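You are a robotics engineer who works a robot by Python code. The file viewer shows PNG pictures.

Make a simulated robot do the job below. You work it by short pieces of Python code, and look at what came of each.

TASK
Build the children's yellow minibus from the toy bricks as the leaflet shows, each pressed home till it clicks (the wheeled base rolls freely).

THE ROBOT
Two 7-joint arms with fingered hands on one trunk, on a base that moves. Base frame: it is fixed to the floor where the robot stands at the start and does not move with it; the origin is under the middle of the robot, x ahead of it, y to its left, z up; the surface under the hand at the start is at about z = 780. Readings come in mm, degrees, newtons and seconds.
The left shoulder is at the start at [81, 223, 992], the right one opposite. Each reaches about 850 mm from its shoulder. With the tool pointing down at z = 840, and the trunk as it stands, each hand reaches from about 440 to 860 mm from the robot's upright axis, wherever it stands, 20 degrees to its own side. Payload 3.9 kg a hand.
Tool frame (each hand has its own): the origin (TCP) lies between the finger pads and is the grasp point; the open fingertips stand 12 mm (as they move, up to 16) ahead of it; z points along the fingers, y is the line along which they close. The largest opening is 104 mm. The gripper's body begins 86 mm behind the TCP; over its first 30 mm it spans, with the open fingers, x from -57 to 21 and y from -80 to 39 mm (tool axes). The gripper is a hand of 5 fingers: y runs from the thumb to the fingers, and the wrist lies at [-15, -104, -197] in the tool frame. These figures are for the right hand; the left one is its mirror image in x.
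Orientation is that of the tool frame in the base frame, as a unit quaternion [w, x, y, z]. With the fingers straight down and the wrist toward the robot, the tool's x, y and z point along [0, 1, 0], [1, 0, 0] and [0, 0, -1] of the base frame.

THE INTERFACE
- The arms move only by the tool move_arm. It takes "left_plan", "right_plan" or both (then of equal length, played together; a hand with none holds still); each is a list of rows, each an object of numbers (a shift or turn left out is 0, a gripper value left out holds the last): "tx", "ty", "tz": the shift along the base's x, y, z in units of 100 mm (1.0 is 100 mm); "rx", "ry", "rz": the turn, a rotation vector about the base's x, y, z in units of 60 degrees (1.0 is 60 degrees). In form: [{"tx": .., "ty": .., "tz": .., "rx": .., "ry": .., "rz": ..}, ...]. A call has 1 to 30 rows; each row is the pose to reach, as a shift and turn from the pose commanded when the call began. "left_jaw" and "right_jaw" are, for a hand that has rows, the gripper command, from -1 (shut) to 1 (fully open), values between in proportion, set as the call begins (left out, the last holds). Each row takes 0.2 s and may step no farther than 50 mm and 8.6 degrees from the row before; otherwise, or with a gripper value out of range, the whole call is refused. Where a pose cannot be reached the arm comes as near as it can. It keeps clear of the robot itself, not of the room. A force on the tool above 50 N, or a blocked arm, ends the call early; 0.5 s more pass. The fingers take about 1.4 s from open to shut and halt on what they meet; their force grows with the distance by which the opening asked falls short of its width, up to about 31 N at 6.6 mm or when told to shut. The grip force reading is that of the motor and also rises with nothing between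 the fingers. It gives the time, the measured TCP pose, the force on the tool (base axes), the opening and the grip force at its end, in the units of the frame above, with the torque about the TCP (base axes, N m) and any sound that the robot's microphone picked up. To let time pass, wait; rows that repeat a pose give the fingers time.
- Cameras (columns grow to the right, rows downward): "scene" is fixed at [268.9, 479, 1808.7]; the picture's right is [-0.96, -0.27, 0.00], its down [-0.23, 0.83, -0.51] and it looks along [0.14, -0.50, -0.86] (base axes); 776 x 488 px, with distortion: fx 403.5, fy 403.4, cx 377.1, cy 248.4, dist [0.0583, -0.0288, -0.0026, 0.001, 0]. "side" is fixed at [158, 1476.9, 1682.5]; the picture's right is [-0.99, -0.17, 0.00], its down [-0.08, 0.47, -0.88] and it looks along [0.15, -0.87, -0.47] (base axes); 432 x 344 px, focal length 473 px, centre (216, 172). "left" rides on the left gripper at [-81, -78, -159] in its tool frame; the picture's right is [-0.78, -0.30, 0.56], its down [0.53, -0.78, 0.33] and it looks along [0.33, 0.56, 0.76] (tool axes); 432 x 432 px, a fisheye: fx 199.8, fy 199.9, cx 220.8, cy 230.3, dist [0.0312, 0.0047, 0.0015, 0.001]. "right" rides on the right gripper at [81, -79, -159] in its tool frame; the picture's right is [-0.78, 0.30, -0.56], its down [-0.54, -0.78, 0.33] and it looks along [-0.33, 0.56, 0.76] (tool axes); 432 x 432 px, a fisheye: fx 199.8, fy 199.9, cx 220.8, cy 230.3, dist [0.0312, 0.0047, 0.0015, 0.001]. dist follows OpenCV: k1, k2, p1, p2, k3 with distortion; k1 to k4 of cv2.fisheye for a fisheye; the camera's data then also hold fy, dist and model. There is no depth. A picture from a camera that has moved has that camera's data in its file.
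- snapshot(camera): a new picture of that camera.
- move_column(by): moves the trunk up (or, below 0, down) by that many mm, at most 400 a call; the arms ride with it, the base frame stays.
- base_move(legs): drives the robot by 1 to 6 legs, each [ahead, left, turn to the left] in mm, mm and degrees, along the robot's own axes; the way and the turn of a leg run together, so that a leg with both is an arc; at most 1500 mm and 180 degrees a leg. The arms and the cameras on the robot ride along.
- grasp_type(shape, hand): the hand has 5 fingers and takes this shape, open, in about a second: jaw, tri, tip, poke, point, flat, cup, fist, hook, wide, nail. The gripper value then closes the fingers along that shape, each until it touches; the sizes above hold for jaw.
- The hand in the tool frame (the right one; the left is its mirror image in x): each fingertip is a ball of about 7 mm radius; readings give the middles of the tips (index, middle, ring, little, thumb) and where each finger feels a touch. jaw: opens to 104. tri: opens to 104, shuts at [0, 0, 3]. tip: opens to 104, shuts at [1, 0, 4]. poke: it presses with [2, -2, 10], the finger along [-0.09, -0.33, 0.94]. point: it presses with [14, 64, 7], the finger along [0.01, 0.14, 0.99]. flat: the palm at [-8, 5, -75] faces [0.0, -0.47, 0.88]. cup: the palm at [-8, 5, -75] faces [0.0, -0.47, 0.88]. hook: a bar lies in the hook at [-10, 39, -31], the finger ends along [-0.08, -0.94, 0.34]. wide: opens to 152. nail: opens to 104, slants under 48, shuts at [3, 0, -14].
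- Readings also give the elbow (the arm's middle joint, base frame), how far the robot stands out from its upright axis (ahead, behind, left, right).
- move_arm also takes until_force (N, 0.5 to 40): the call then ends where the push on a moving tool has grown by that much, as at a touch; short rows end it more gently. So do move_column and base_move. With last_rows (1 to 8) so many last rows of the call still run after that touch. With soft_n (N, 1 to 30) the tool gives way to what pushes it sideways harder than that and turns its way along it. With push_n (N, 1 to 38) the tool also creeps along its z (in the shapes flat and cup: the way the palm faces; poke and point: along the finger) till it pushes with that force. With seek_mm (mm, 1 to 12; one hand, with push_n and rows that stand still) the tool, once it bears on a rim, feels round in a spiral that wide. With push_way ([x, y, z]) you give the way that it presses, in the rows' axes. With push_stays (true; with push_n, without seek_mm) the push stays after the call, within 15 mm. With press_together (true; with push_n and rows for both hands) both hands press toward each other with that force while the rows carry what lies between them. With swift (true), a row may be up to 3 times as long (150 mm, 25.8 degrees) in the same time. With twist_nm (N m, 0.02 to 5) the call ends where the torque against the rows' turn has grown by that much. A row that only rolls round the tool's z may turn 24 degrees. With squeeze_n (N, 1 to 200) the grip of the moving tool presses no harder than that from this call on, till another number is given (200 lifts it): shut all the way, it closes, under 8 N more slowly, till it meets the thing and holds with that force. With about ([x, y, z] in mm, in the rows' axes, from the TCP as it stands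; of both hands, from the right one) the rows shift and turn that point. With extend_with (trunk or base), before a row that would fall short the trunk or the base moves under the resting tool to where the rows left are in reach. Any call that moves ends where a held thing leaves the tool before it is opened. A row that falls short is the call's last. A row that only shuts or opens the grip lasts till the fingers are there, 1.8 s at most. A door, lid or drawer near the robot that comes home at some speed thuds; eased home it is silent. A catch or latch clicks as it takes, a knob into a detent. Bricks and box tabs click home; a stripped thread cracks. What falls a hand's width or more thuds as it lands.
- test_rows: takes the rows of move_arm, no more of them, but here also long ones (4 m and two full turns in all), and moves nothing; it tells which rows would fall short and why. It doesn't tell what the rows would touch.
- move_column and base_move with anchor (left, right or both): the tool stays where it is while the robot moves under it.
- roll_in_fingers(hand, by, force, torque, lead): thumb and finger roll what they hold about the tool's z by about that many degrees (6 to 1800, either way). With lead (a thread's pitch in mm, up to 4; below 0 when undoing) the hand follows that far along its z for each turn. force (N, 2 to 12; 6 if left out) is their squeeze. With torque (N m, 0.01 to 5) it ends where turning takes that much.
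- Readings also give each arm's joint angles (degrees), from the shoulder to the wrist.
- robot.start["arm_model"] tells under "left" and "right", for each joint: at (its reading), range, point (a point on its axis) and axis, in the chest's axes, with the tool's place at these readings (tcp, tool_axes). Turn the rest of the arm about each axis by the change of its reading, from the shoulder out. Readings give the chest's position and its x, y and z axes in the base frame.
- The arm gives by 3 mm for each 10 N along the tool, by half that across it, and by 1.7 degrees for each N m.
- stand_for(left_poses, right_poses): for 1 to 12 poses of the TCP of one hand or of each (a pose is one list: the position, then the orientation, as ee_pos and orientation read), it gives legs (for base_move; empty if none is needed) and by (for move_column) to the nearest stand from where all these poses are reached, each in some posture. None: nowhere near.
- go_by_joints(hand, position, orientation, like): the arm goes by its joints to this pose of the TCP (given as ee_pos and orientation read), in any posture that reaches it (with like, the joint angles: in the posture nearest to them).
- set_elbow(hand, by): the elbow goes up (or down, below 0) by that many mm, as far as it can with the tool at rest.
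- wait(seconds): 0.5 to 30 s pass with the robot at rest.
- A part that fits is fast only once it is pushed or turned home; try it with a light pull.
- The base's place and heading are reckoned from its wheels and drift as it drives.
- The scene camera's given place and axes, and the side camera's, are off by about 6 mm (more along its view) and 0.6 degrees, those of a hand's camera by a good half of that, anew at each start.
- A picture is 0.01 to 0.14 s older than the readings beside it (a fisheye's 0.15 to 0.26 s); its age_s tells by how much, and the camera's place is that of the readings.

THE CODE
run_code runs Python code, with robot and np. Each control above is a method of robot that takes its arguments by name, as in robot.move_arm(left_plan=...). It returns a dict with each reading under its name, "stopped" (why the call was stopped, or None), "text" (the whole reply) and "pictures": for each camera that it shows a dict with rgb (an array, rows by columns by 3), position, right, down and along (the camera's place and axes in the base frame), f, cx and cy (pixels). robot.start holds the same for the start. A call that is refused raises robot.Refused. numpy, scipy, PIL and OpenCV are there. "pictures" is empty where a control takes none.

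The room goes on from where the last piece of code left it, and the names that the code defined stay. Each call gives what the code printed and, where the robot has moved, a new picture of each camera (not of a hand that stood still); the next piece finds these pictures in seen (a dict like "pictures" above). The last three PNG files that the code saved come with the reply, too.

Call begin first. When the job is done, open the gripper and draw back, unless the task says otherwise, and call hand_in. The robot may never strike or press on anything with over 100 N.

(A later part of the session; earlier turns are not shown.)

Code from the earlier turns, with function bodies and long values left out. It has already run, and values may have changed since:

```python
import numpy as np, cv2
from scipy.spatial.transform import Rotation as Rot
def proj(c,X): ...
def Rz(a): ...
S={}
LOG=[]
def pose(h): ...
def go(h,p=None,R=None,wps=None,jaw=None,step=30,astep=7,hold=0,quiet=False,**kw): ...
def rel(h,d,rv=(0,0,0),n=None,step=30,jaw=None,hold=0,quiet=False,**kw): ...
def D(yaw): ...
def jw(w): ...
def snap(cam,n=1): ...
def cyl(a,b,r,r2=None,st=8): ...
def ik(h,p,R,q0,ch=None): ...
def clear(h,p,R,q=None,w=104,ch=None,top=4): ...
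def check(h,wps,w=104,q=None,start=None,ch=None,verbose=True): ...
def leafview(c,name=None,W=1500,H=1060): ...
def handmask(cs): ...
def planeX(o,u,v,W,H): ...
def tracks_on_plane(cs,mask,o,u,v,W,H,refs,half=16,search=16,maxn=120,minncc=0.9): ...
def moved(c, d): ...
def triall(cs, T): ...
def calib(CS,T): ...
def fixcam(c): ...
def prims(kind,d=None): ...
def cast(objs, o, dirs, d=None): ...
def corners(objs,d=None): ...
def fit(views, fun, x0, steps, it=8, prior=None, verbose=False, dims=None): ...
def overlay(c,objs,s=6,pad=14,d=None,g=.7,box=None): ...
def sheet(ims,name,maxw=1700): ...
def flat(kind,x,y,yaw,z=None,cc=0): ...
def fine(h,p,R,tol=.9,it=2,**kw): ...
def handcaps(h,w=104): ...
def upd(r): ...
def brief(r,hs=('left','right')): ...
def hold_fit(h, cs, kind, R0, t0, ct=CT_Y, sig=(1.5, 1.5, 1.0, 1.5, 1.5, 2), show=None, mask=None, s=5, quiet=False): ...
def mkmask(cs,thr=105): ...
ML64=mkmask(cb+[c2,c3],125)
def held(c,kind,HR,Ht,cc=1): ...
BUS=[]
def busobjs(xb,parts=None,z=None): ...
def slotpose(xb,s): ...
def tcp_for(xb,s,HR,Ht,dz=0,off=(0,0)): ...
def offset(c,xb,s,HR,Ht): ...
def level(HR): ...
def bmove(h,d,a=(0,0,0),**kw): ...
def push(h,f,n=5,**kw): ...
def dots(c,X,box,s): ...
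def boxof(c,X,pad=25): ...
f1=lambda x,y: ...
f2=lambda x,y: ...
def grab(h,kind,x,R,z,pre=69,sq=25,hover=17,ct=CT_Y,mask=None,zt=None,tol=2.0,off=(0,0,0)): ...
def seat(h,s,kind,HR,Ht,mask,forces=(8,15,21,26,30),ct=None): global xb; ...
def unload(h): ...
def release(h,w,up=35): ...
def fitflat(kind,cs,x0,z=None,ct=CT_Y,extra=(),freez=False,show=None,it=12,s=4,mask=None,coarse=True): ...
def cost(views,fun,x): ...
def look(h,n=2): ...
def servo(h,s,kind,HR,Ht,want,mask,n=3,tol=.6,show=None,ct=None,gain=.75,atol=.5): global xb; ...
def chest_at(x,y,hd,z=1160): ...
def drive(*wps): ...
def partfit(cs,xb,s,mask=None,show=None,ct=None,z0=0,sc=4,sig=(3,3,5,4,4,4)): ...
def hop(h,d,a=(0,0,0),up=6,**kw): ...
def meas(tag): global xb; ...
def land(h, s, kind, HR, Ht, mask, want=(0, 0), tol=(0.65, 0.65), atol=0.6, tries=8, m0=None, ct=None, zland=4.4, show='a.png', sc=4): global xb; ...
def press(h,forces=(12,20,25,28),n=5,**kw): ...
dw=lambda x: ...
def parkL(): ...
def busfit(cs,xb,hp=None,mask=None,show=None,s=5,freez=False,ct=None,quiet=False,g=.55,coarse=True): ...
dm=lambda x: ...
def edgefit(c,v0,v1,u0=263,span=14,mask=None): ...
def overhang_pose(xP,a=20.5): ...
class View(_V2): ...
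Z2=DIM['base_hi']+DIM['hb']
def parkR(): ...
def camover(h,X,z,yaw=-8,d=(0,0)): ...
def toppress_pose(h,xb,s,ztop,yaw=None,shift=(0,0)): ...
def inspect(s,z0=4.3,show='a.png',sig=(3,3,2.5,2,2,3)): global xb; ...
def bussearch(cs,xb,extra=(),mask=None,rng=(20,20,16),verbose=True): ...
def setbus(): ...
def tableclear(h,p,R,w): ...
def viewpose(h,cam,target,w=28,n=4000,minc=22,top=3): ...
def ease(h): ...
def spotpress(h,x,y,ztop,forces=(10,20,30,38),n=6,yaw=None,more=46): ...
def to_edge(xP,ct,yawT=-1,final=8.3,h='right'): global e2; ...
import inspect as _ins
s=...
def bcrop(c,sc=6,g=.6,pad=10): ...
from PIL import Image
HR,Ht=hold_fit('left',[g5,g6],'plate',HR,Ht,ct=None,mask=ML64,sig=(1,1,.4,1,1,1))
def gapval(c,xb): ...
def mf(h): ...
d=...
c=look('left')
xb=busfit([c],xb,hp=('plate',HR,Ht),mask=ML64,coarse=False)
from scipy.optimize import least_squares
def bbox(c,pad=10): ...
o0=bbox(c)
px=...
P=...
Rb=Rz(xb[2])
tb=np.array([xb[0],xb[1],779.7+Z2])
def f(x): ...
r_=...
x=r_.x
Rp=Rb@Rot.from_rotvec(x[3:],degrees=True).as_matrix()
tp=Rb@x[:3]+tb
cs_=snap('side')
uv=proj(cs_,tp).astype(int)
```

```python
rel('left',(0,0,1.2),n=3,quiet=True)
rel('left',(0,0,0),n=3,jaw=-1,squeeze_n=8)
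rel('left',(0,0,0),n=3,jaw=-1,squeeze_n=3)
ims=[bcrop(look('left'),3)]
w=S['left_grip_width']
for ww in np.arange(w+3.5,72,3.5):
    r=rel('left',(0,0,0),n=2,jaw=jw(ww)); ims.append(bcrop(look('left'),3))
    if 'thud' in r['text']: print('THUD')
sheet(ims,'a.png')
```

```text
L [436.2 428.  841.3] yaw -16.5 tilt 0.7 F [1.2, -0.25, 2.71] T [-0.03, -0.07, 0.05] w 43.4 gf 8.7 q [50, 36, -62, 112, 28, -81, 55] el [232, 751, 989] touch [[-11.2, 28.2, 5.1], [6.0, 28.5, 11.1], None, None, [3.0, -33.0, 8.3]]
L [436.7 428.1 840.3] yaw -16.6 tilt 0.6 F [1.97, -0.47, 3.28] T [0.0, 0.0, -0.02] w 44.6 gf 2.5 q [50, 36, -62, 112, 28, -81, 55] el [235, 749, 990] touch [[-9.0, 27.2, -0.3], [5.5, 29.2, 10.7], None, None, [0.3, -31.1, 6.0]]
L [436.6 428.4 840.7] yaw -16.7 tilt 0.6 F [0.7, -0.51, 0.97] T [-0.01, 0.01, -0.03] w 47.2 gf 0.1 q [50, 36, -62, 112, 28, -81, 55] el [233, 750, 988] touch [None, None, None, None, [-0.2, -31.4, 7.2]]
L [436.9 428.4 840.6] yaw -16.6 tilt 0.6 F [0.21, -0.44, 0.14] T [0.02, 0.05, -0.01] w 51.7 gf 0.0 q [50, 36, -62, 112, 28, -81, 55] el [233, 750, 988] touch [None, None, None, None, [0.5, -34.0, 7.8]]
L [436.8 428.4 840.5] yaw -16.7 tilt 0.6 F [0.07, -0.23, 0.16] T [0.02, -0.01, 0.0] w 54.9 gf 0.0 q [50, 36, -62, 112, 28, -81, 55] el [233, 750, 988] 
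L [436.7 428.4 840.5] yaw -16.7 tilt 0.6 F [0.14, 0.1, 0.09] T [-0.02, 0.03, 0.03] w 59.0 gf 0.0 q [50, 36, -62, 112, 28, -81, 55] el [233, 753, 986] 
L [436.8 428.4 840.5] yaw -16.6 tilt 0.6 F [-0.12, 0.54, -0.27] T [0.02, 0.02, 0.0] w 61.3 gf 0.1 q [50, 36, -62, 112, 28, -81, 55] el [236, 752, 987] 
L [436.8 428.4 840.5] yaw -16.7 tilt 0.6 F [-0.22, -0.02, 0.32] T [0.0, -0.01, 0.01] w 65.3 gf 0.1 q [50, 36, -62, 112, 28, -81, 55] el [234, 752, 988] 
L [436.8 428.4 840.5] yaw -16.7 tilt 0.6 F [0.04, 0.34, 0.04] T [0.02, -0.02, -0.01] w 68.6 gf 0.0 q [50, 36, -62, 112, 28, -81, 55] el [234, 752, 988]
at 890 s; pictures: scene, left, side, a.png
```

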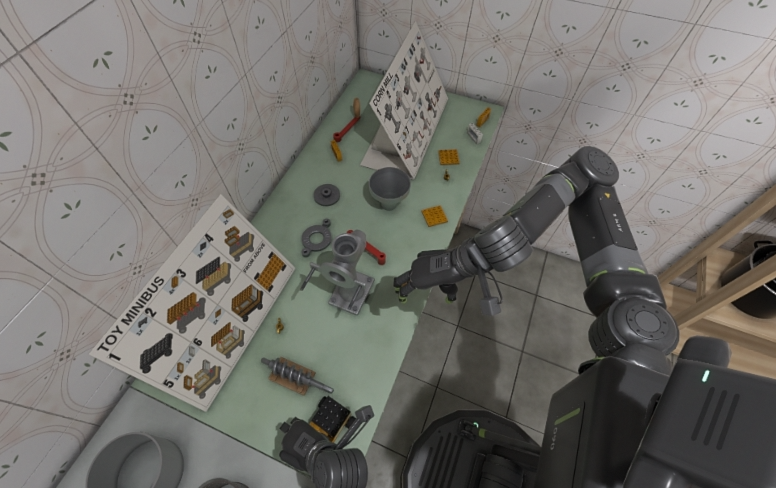

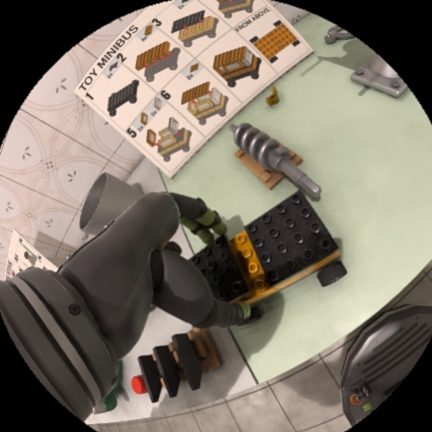

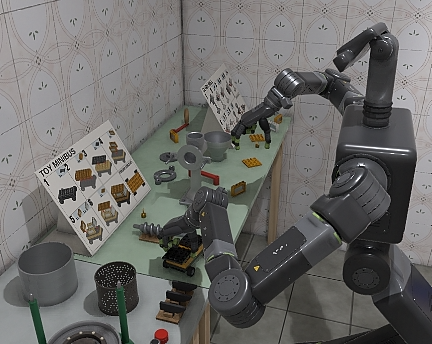

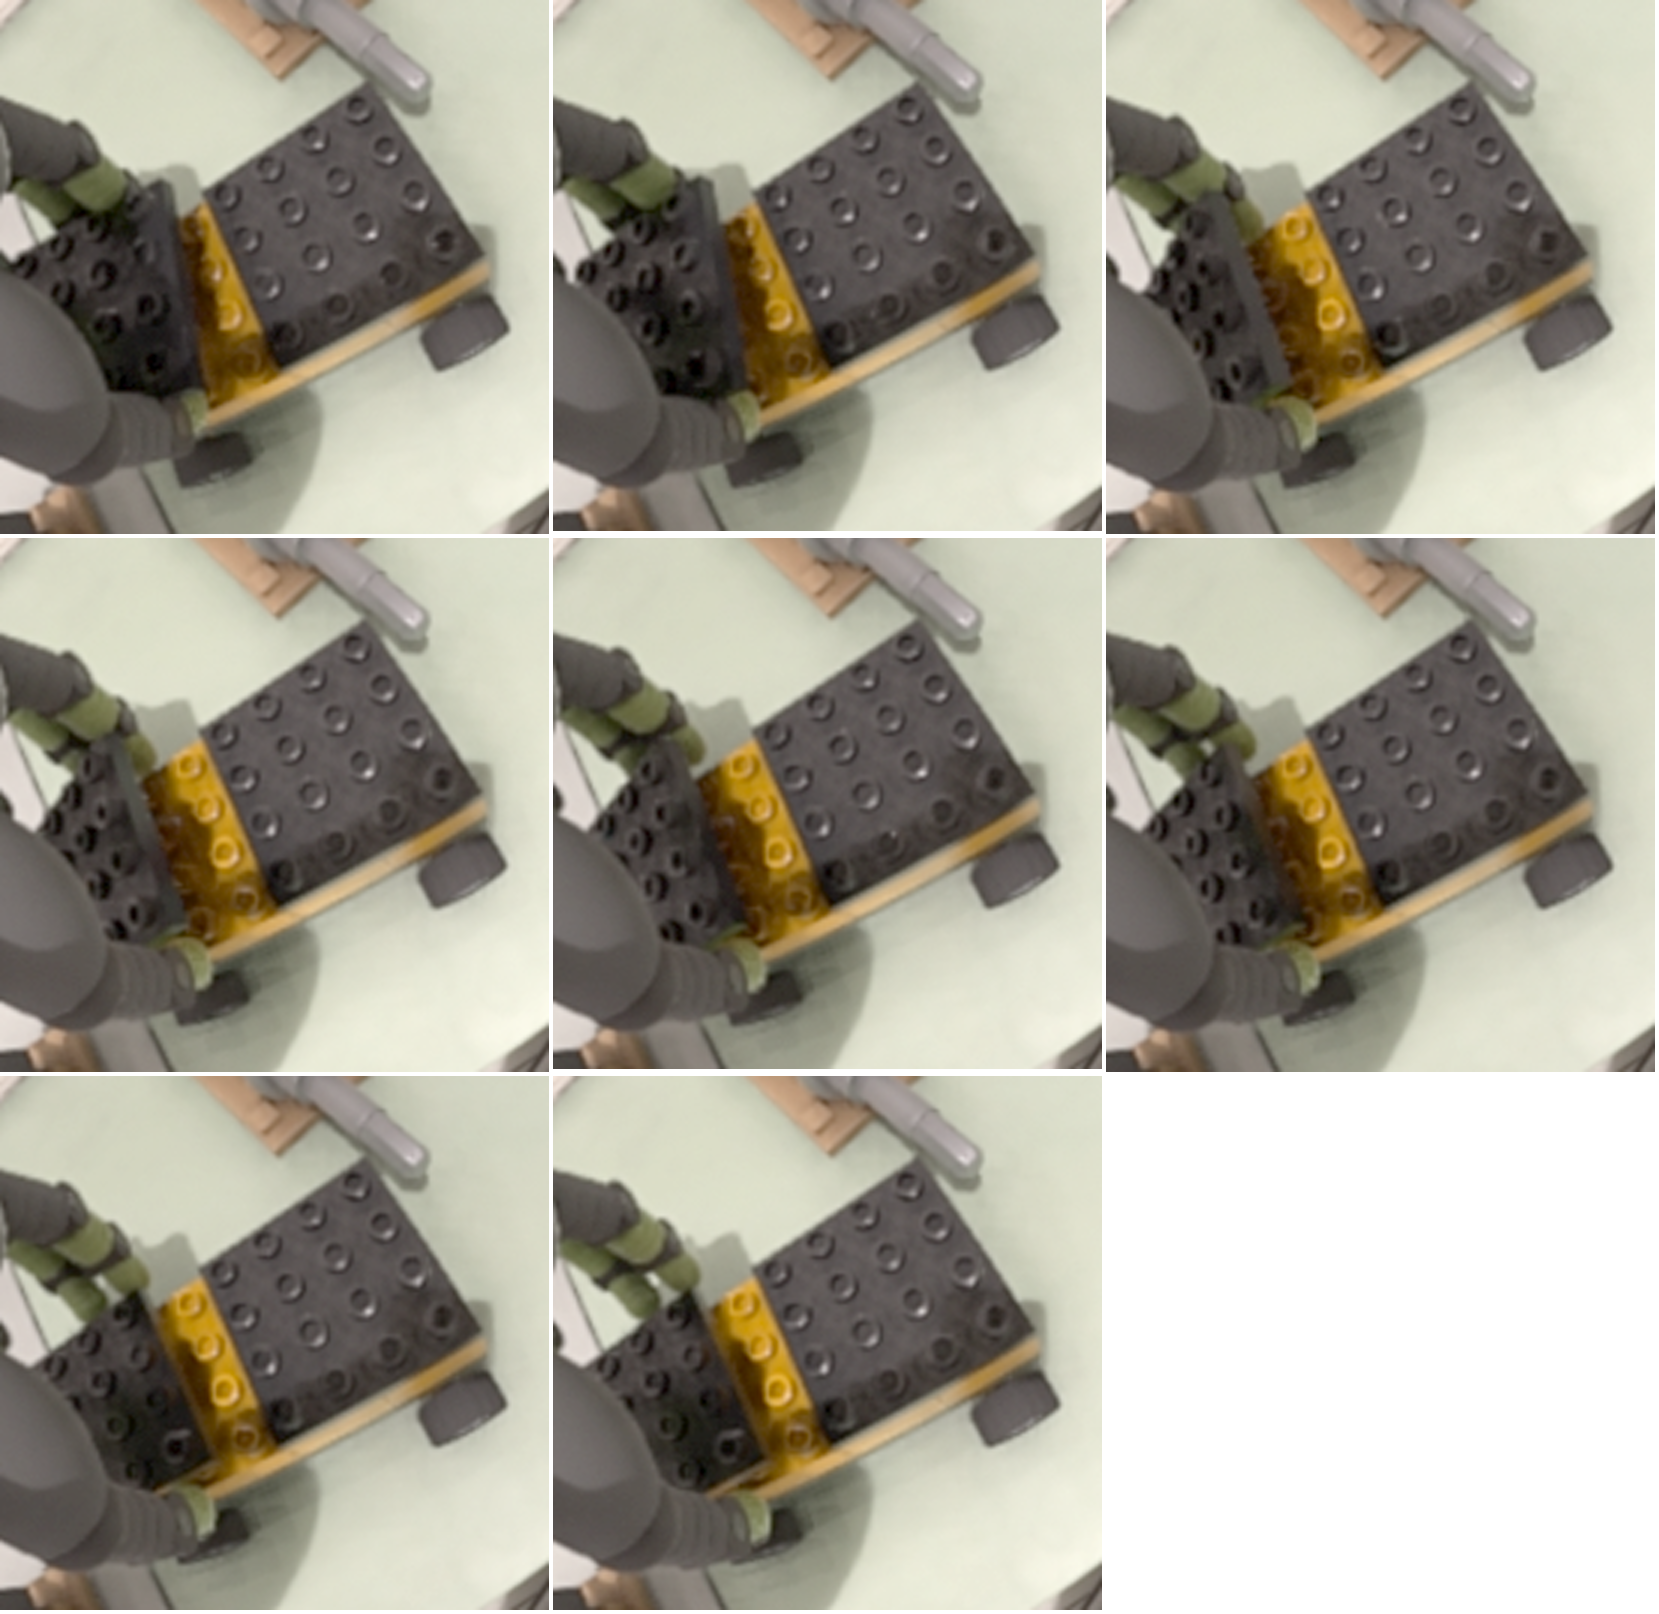

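```python
rel('left',(0,0,0),n=1,jaw=jw(80),quiet=True); rel('left',(0,0,22),step=5,quiet=True)
s1=('plate',2,48,0,0,Z2)
c1=look('left')
bmove('left',(30,0,0),step=10,quiet=True); c2=look('left')
xb=busfit([c1,c2],xb,mask=ML64,quiet=True)
x=partfit([c1,c2],xb,s1,mask=ML64,z0=4.2,sig=(5,5,.3,.3,.3,5))
s1=('plate',2,48+x[3],x[4],x[8],Z2)
x=partfit([c1,c2],x[:3],s1,mask=ML64,z0=4.2,sig=(5,5,.3,.3,.3,5),show='a.png',sc=5); xb=x[:3]
s1=('plate',2,s1[2]+x[3],s1[3]+x[4],s1[4]+x[8],Z2); print(s1)
```

```text
bus [422.94 400.09  72.67] part offset [ 1.17 -2.4   4.47] turn [-0.19  0.38  2.92] sd [0.12 0.12 0.19 0.22 0.2  0.16] rms 2.08
bus [422.93 400.1   72.71] part offset [ 0.07 -0.11  4.36] turn [-0.24  0.39 -0.01] sd [0.11 0.12 0.19 0.22 0.21 0.15] rms 2.08
('plate', 2, np.float64(49.24265674803834), np.float64(-2.5155255458785417), np.float64(2.9121340119609593), 50.4)
at 894 s; pictures: scene, left, side, a.png
```

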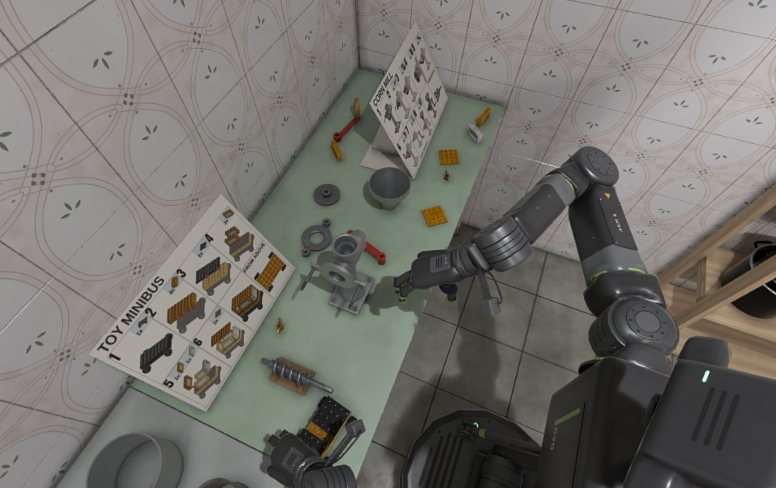

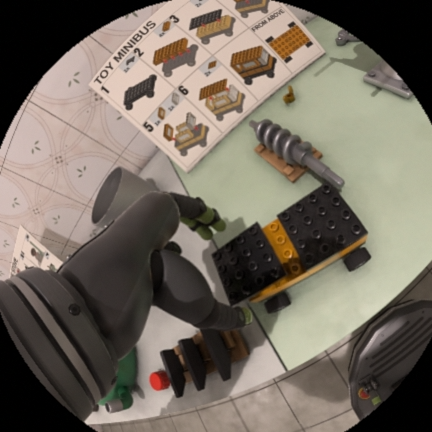

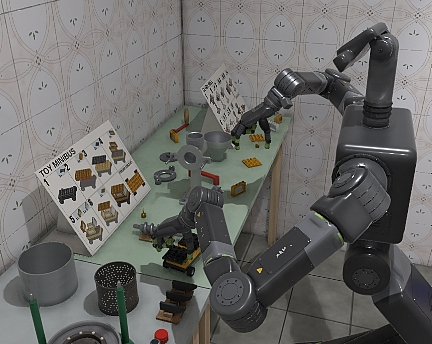

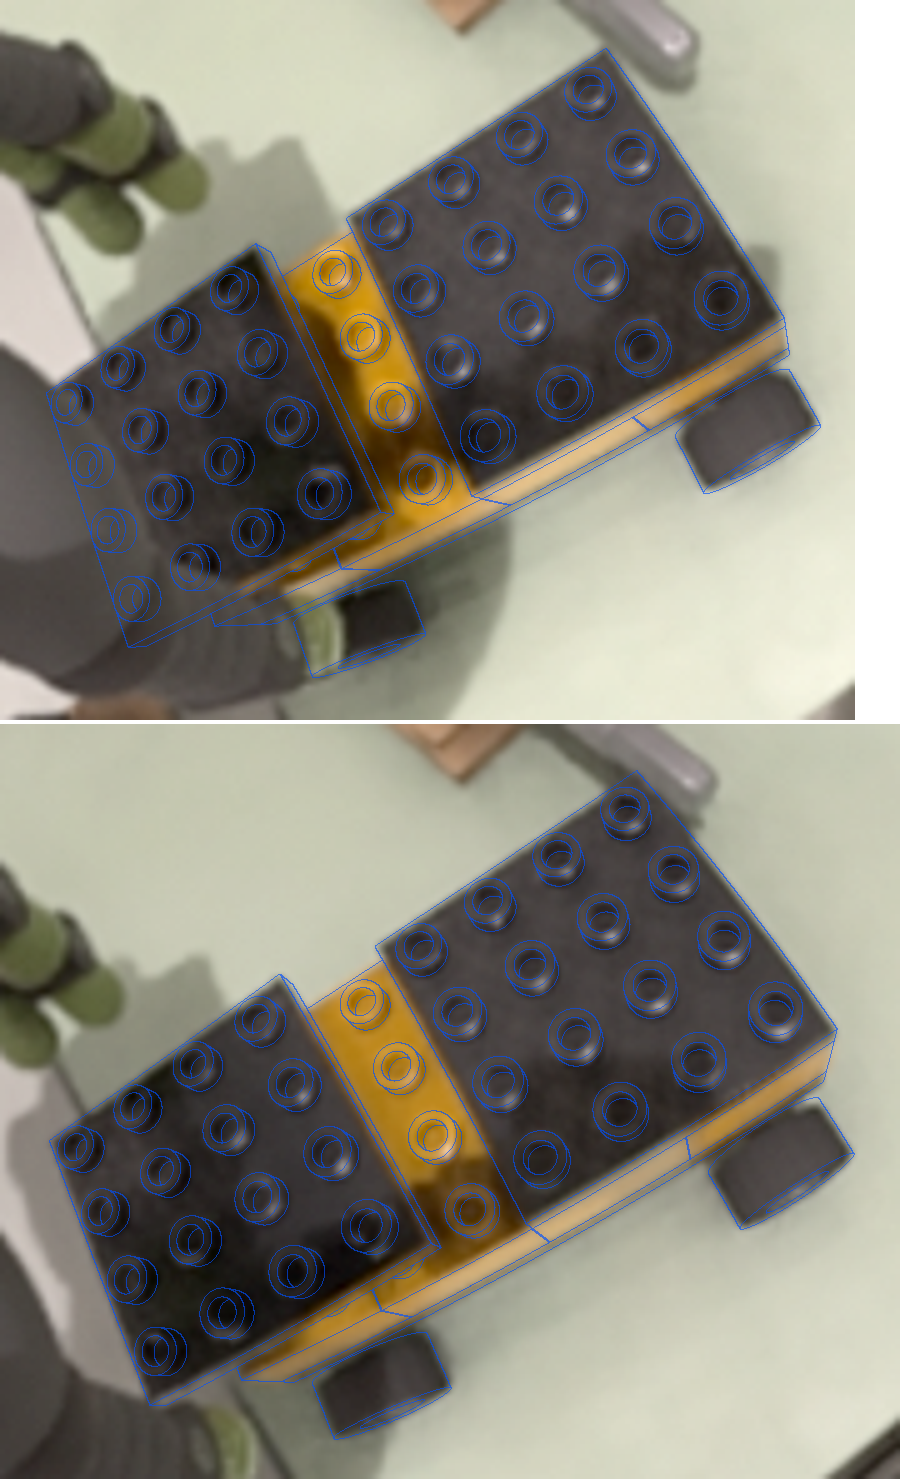

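```python
Rw,tw=slotpose(xb,s1); R=D(xb[2]+s1[4]-90)
p=tw+[0,0,4.3+6.8]+R@np.array([6,2.3,0]); print(p)
go('left',p+[0,0,14],R,jaw=jw(78),step=6,quiet=True); fine('left',p+[0,0,10],R,step=3,until_force=3,it=1)
r=go('left',p,R,step=2,until_force=2); fine('left',p,R,step=2,until_force=2,tol=.8)
g2=look('left'); x2=partfit([g2],xb,s1,mask=ML64,z0=4.3,sig=(3,3,.3,.3,.3,3),show='a.png',sc=5)
tp=slotpose(x2[:3],s1)[1]+Rz(x2[2])@x2[3:6]; tpre=g2['R'].T@(tp-g2['tcp']); print('in tool',tpre,g2['tcp'])
if 5.8<tpre[2]<7.8 and abs(tpre[1]+2.3)<1.5:
    rel('left',(0,0,0),n=1,jaw=jw(68),quiet=True)
    rel('left',(0,0,0),n=1,jaw=-1,squeeze_n=6); rel('left',(0,0,0),n=3,quiet=True)
    rel('left',(0,0,0),n=3,jaw=-1,squeeze_n=11)
    r=rel('left',(0,0,5),n=4,until_force=4)
    g4=look('left')
    HR,Ht=hold_fit('left',[g4],'plate',np.diag([1,-1,-1.]),np.array([tpre[0],-2.5,tpre[2]]),ct=None,mask=ML64,sig=(1,1,.4,.7,.7,1.5))
    xb=busfit([g4],xb,hp=('plate',HR,Ht),mask=ML64,show='a.png',s=6); offset(g4,xb,s,HR,Ht)
```

```text
[443.68 451.62 841.2 ]
L [443.7 452.5 842.1] yaw -14.4 tilt 0.4 F [0.2, 0.5, 0.4] T [0.02, -0.06, -0.01] w 79.3 gf 0.0 q [48, 39, -59, 112, 29, -80, 54] el [227, 765, 992] 
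bus [423.12 399.2   72.7 ] part offset [0.72 0.13 4.65] turn [-0.33 -0.06 -0.25] sd [0.09 0.11 0.18 0.22 0.17 0.12] rms 2.01
in tool [-6.64 -2.51  6.83] [444.31 452.03 841.57]
L [444.1 452.4 841.4] yaw -14.4 tilt 0.2 F [-0.28, 0.17, -0.24] T [-0.02, -0.01, -0.02] w 60.4 gf 6.3 q [48, 39, -59, 113, 29, -79, 55] el [222, 764, 987] touch [[-9.4, 30.9, 4.1], [8.8, 31.6, 3.5], None, None, [-0.2, -32.8, 2.9]]
L [444.1 452.4 841.4] yaw -14.4 tilt 0.2 F [0.11, 0.01, 0.18] T [-0.01, 0.0, 0.0] w 57.2 gf 10.6 q [48, 39, -59, 113, 29, -79, 55] el [222, 764, 987] touch [[-7.9, 30.7, 3.8], [8.9, 31.3, 4.0], None, None, [0.1, -33.9, 2.9]]
L [444.3 453.7 845. ] yaw -14.4 tilt 0.3 F [-0.8, 0.6, -0.3] T [0.0, 0.0, 0.04] w 56.6 gf 11.0 q [48, 39, -59, 113, 29, -80, 55] el [227, 768, 993] touch [[-8.4, 30.5, 3.9], [8.4, 30.8, 3.4], None, None, [0.6, -32.8, 3.7]]
in hand t [-8.84 -2.08  6.86] up [ -1.58   0.   -57.28] x axis angle -2.52 sd [0.22 0.23 0.31 0.44 0.44 0.26] rms 2.02
bus [423.23 400.7   72.61] sd [0.02 0.02 0.03] rms 1.98
offset along,across,up [15.07 -2.6   7.74] turn [-0.25 -1.39  5.49]
at 904 s; pictures: scene, left, side, a.png
```

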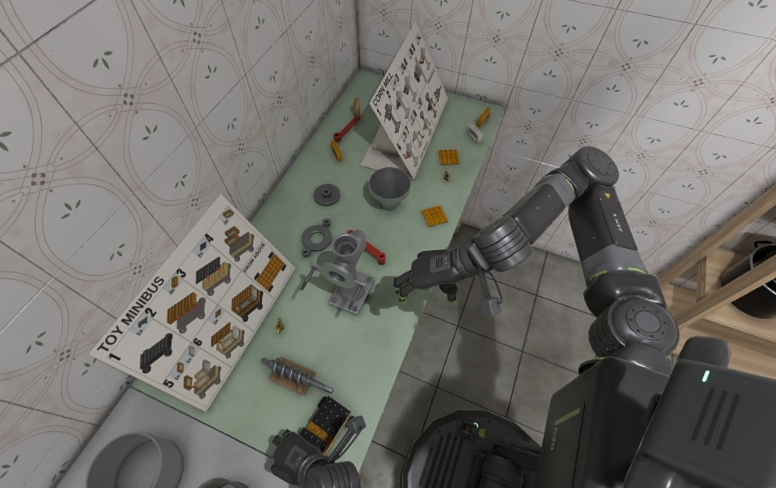

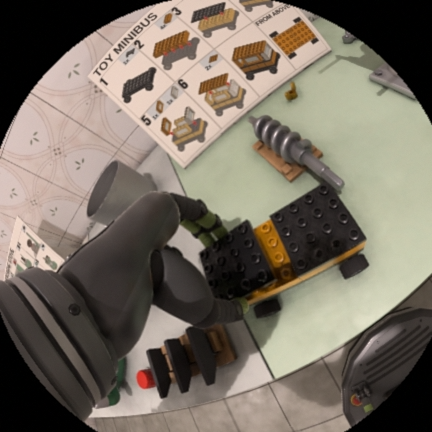

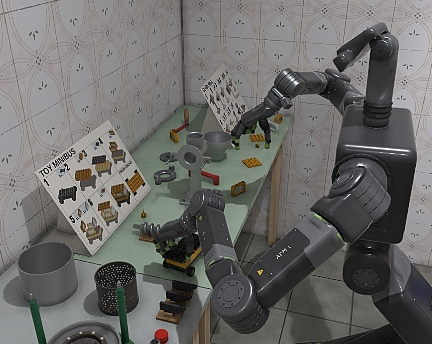

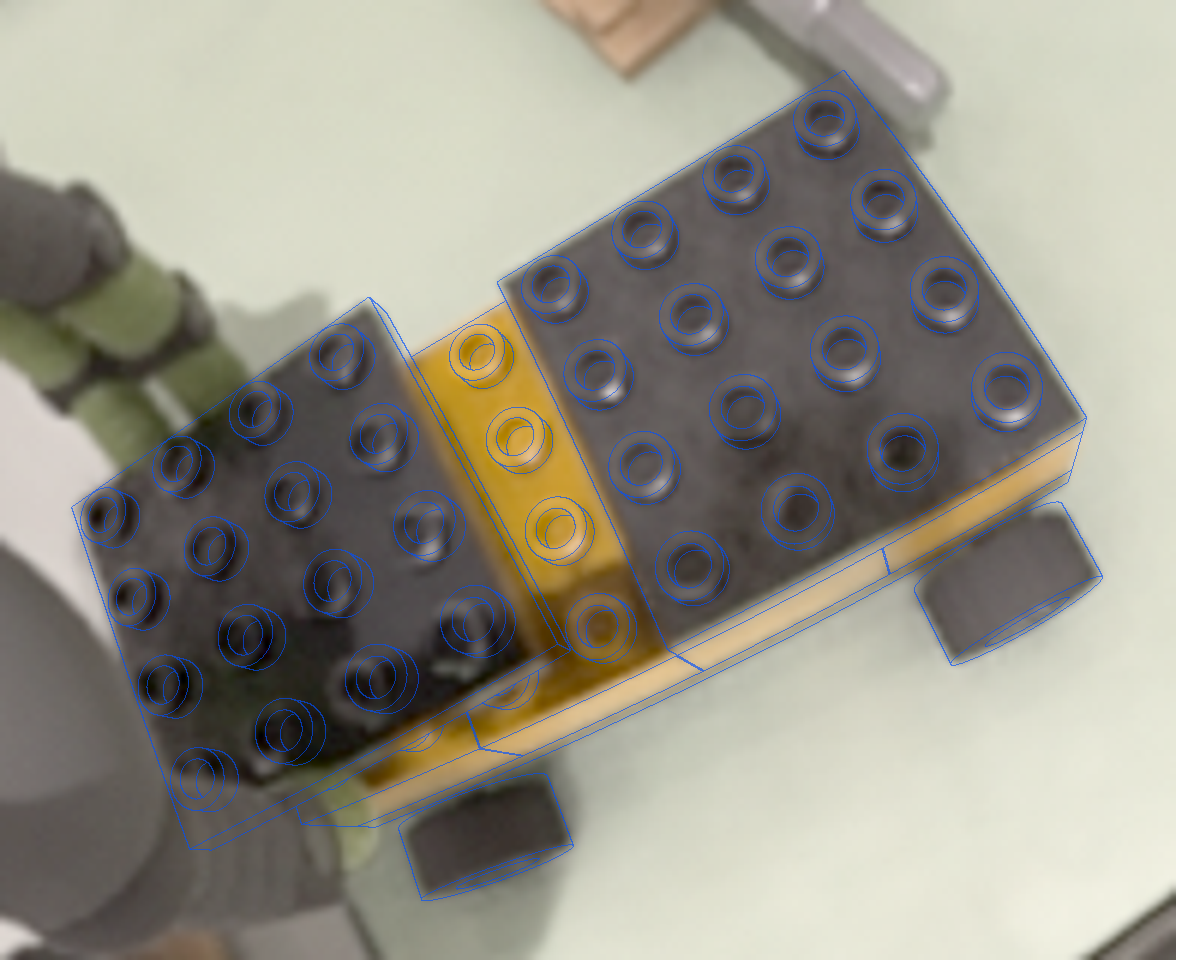

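```python
HR=np.diag([1,-1,-1.]); Ht=np.array([-6.6,-2.4,6.8])
d,a=offset(g4,xb,s,HR,Ht)
bmove('left',np.array([3,0,8.5])-d,-a*[0,0,1],n=6,until_force=3)
g5=look('left'); xb=busfit([g5],xb,hp=('plate',HR,Ht),mask=ML64,show='a.png',s=7); offset(g5,xb,s,HR,Ht)
HR2,Ht2=hold_fit('left',[g5],'plate',HR,Ht,ct=None,mask=ML64,sig=(1,1,.2,.3,.3,1))
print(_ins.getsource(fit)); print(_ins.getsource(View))
```

```text
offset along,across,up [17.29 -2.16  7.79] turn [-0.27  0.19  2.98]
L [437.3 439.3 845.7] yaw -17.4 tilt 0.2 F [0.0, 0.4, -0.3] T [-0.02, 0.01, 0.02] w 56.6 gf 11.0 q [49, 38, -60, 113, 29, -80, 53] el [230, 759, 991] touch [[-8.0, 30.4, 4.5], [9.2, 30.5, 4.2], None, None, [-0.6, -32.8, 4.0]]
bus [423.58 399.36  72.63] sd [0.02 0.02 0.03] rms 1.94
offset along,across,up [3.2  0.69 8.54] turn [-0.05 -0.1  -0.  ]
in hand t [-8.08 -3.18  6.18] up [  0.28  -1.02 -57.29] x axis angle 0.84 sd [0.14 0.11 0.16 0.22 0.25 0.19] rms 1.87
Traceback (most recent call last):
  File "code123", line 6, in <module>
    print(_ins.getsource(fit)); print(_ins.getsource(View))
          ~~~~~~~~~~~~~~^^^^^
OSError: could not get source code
at 907 s; pictures: scene, left, side, a.png
```

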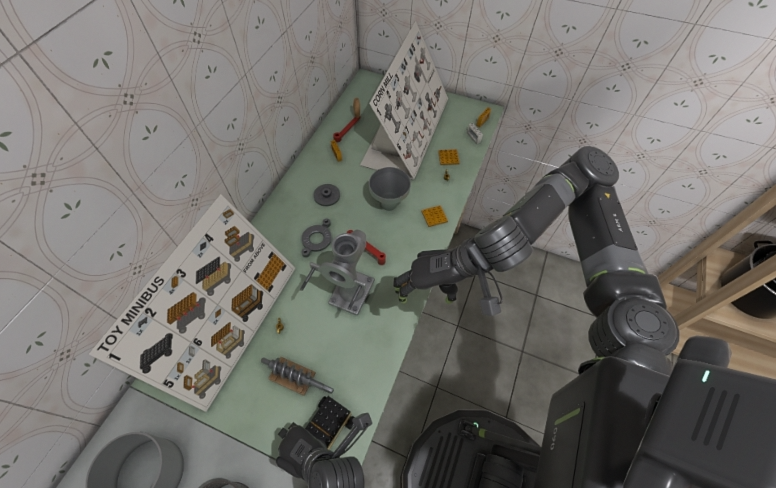

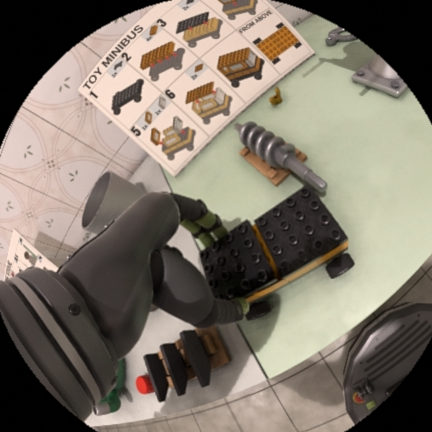

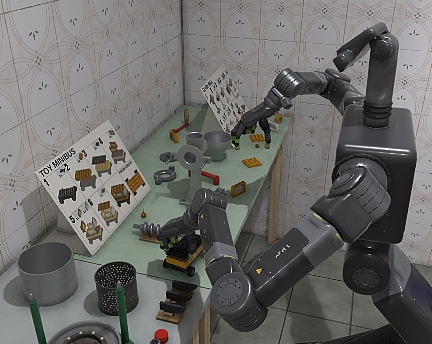

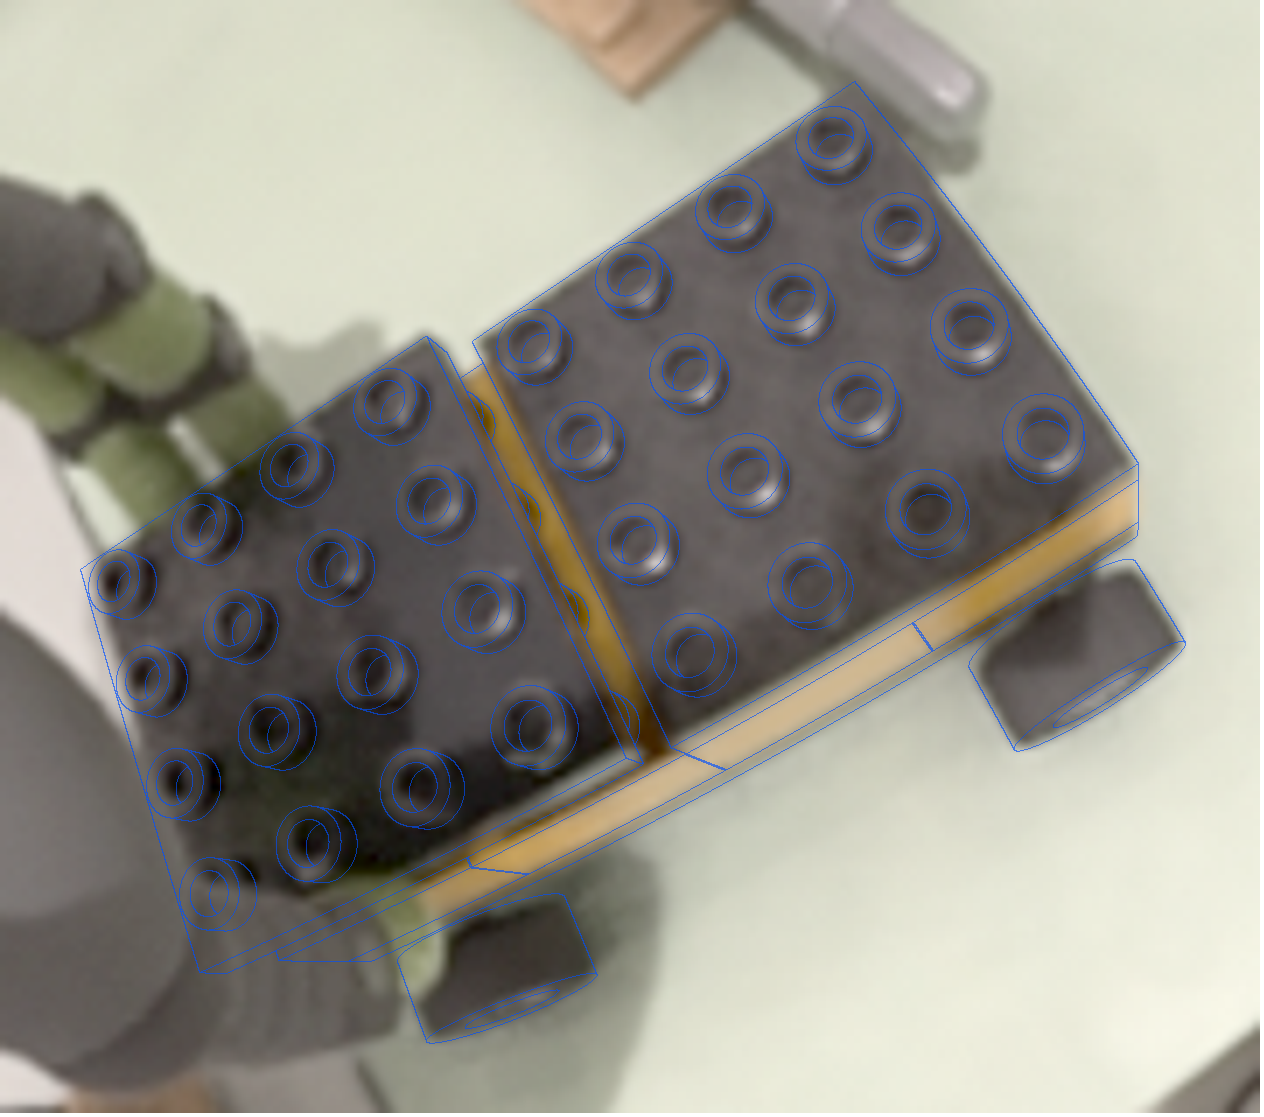

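```python
Ht=np.array([-7.0,-2.6,6.8])
def meas1(h,kind,s,HR,Ht,mask,tag='',show='a.png',sc=6,ct=None):
    global xb
    c=look(h); xb=busfit([c],xb,hp=(kind,HR,Ht),mask=mask,quiet=True,coarse=False,show=show,s=sc,ct=ct); print(tag,'bus',xb,end=' ')
    d,a=offset(c,xb,s,HR,Ht); return c,d,a
c,d,a=meas1('left','plate',s,HR,Ht,ML64)
for i in range(4):
    e=np.array([2.0,0,5.2])-d
    if abs(e[1])<.45 and abs(e[2])<.6 and d[0]>.8: break
    bmove('left',e*[1,.9,1],n=4,until_force=2,quiet=True); c,d,a=meas1('left','plate',s,HR,Ht,ML64,'lower')
bmove('left',(-d[0]-1.2,-d[1]*.8,(5.2-d[2])*.8),n=8,quiet=True); c,d,a=meas1('left','plate',s,HR,Ht,ML64,'butt'); gapval(c,xb); print(mf('left'))
r=rel('left',(0,0,0),n=5,push_n=2); c,d,a=meas1('left','plate',s,HR,Ht,ML64,'down'); gapval(c,xb)
```

```text
bus [423.54 399.33  72.62] offset along,across,up [2.91 0.9  8.44] turn [-0.04 -0.11  0.02]
lower bus [423.62 400.74  72.71] offset along,across,up [1.34 0.74 6.37] turn [-0.08 -0.05 -0.11]
lower bus [423.51 399.67  72.55] offset along,across,up [1.95 0.58 4.52] turn [-0.15 -0.11  0.03]
lower bus [424.34 400.08  72.63] offset along,across,up [ 2.29 -0.83  6.21] turn [-0.11 -0.12 -0.03]
lower bus [424.63 400.19  72.65] offset along,across,up [1.09 0.16 4.31] turn [-0.08 -0.1  -0.06]
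butt bus [422.4 398.3  72.9] offset along,across,up [ 1.01 -0.35  4.06] turn [-0.09 -0.03 -0.35]
gap yellow [0.058, 0.051, 0.068, 0.066]
[ 0.16  0.01 -0.08]
L [436.9 436.6 840.4] yaw -17.4 tilt 0.3 F [0.12, -0.02, 1.43] T [-0.01, -0.02, 0.03] w 59.1 gf 11.3 q [49, 38, -61, 113, 29, -79, 54] el [228, 758, 988] touch [[-9.1, 29.8, 4.2], [7.7, 29.9, 3.8], None, None, [-0.3, -32.6, 2.6]]
down bus [423.05 398.93  72.77] offset along,across,up [ 0.99 -0.2   3.61] turn [-0.18 -0.11 -0.09]
gap yellow [0.055, 0.047, 0.047, 0.041]
at 919 s; pictures: scene, left, side, a.png
```

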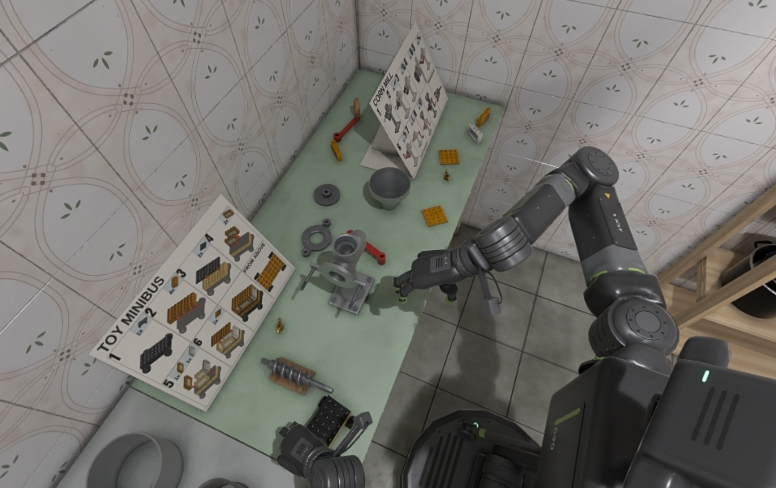

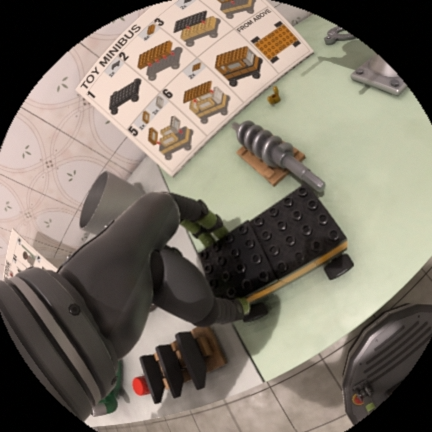

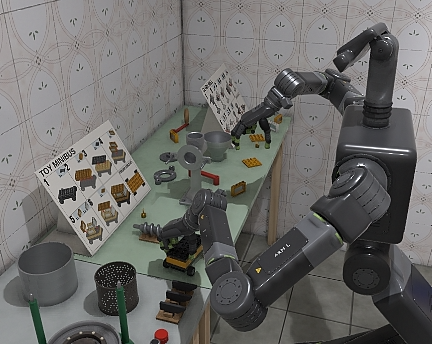

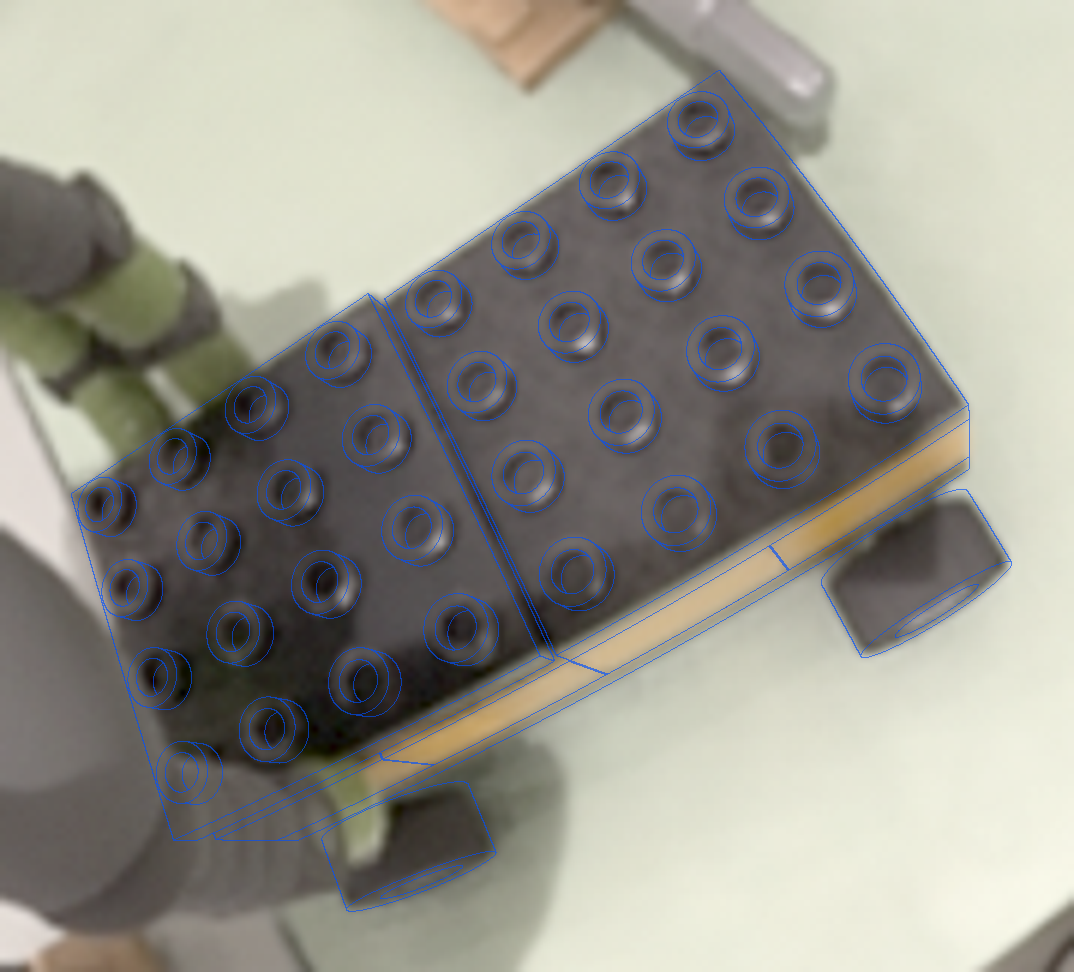

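```python
rel('left',(0,0,0),n=2,jaw=-1,squeeze_n=4,quiet=True)
release('left',76,up=25)
x,vs=inspect(s,sig=(3,3,.4,.4,.4,3))
```

```text
load 2.7 z 840.2; 
L [437.3 434.8 865.1] yaw -17.4 tilt 0.1 F [0.2, -0.2, 0.0] T [-0.01, 0.02, 0.0] w 77.0 gf 0.2 q [51, 37, -60, 114, 31, -82, 53] el [237, 759, 994] 
bus [423.3  399.34  72.67] part offset [ 0.33 -0.31  3.66] turn [1.43 0.38 0.29] sd [0.04 0.04 0.09 0.14 0.15 0.06] rms 2.53
at 927 s; pictures: scene, left, side, a.png
```

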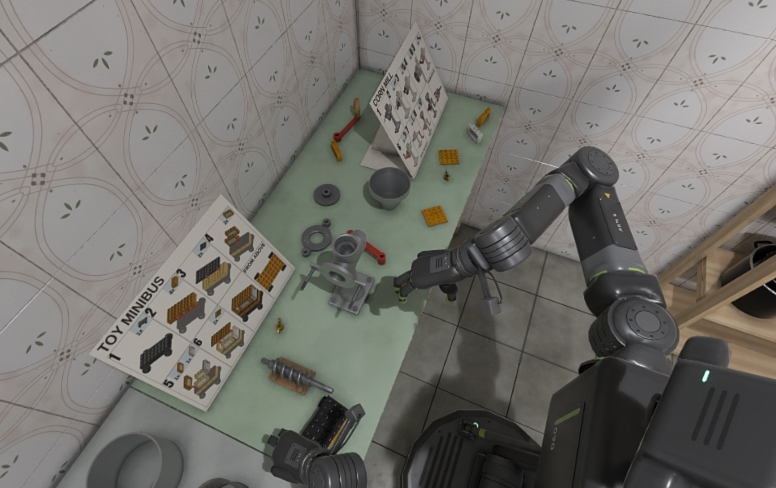

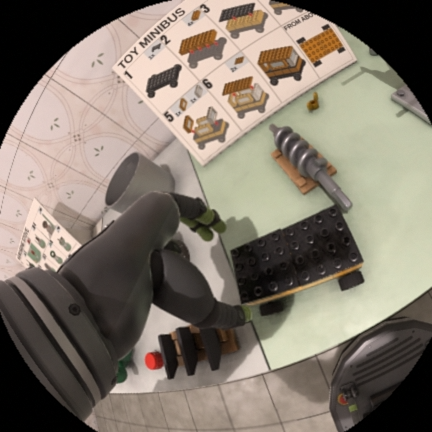

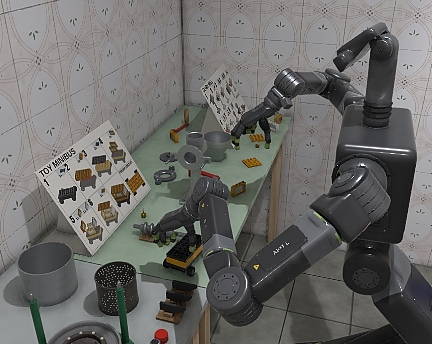

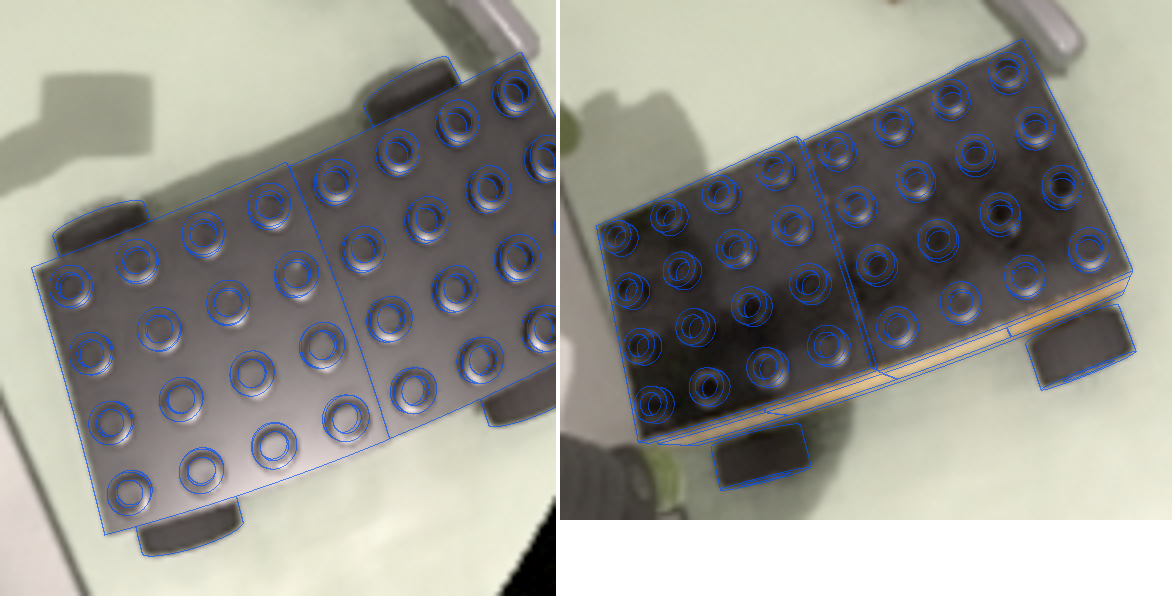

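```python
ok=spotpress('left',32,2,779.7+Z2+4.4+6.4+2.5); print('clicked',ok)
ease('left')
```

```text
touch at [ 0.58 -0.56  0.5 ] None
push 10 [431.6 433.  856.8] F [-1.45, 0.46, 8.39] [-0.7, 0.3, 8.3] T [-0.01, 0.06, -0.01] w 0.0 [None, None, None, None, [0.2, -3.3, 5.9]] []
push 20 [433.2 432.7 855.1] F [-2.77, 0.84, 17.55] [-2.4, 1.2, 20.6] T [0.05, 0.15, -0.04] w 0.0 [None, None, None, None, [1.0, -4.4, 6.8]] []
push 30 [433.3 432.4 854.7] F [-4.78, 1.56, 27.64] [-5.4, 1.9, 29.4] T [0.12, 0.19, 0.06] w 0.0 [None, None, None, None, [0.6, -5.5, 7.9]] []
push 38 [434.5 431.4 853.9] F [-7.74, 2.32, 35.69] [-8.5, 2.9, 38.4] T [0.17, 0.33, 0.0] w 0.0 [None, None, None, None, [0.5, -6.0, 8.1]] []
more [434.4 431.  853.8] [-9.57, 3.41, 40.73] [None, None, None, None, [0.7, -6.3, 8.5]] False
more [434.4 431.1 853.7] [-9.41, 2.75, 42.41] [None, None, None, None, [1.7, -4.4, 8.0]] False
more [434.3 431.1 853.4] [-9.99, 3.11, 43.44] [None, None, None, None, [1.3, -5.1, 7.8]] False
clicked False
F [-9.64, 2.92, 43.33] z 853.4; F [-7.91, 2.49, 32.84] z 853.5; F [-2.74, 1.01, 20.79] z 852.7; F [-0.67, 0.41, 11.02] z 853.5; F [0.07, 0.32, 4.08] z 853.2; F [0.29, -0.33, 1.61] z 853.6;
at 954 s; pictures: scene, left, side
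```

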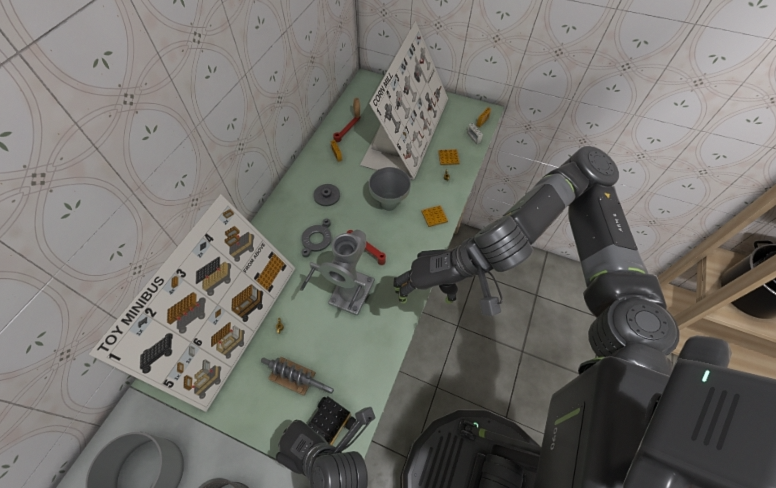

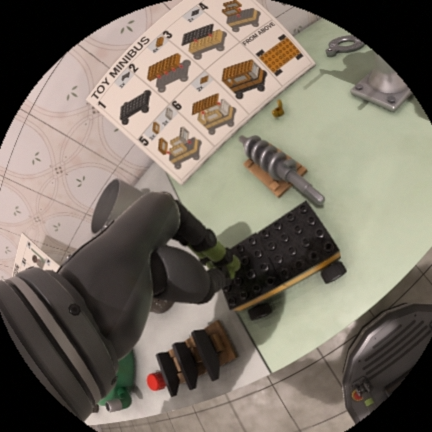

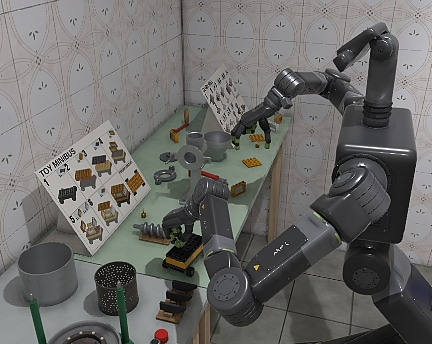

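```python
rel('left',(0,0,6),n=2,jaw=jw(70),quiet=True)
x,vs=inspect(s,z0=3,sig=(3,3,2.5,2,2,3))
Image.fromarray(np.hstack([bcrop(vs[1],6)])).save('b.png')
print([ (i,l[:200]) for i,l in enumerate(LOG[-5:])] if isinstance(LOG[-1],str) else type(LOG[-1]))
```

```text
bus [424.02 401.38  72.11] part offset [-0.63  0.22  1.73] turn [-3.24 -1.    0.37] sd [0.03 0.03 0.05 0.09 0.09 0.04] rms 2.70
<class 'dict'>
at 959 s; pictures: scene, left, side, a.png, b.png
```

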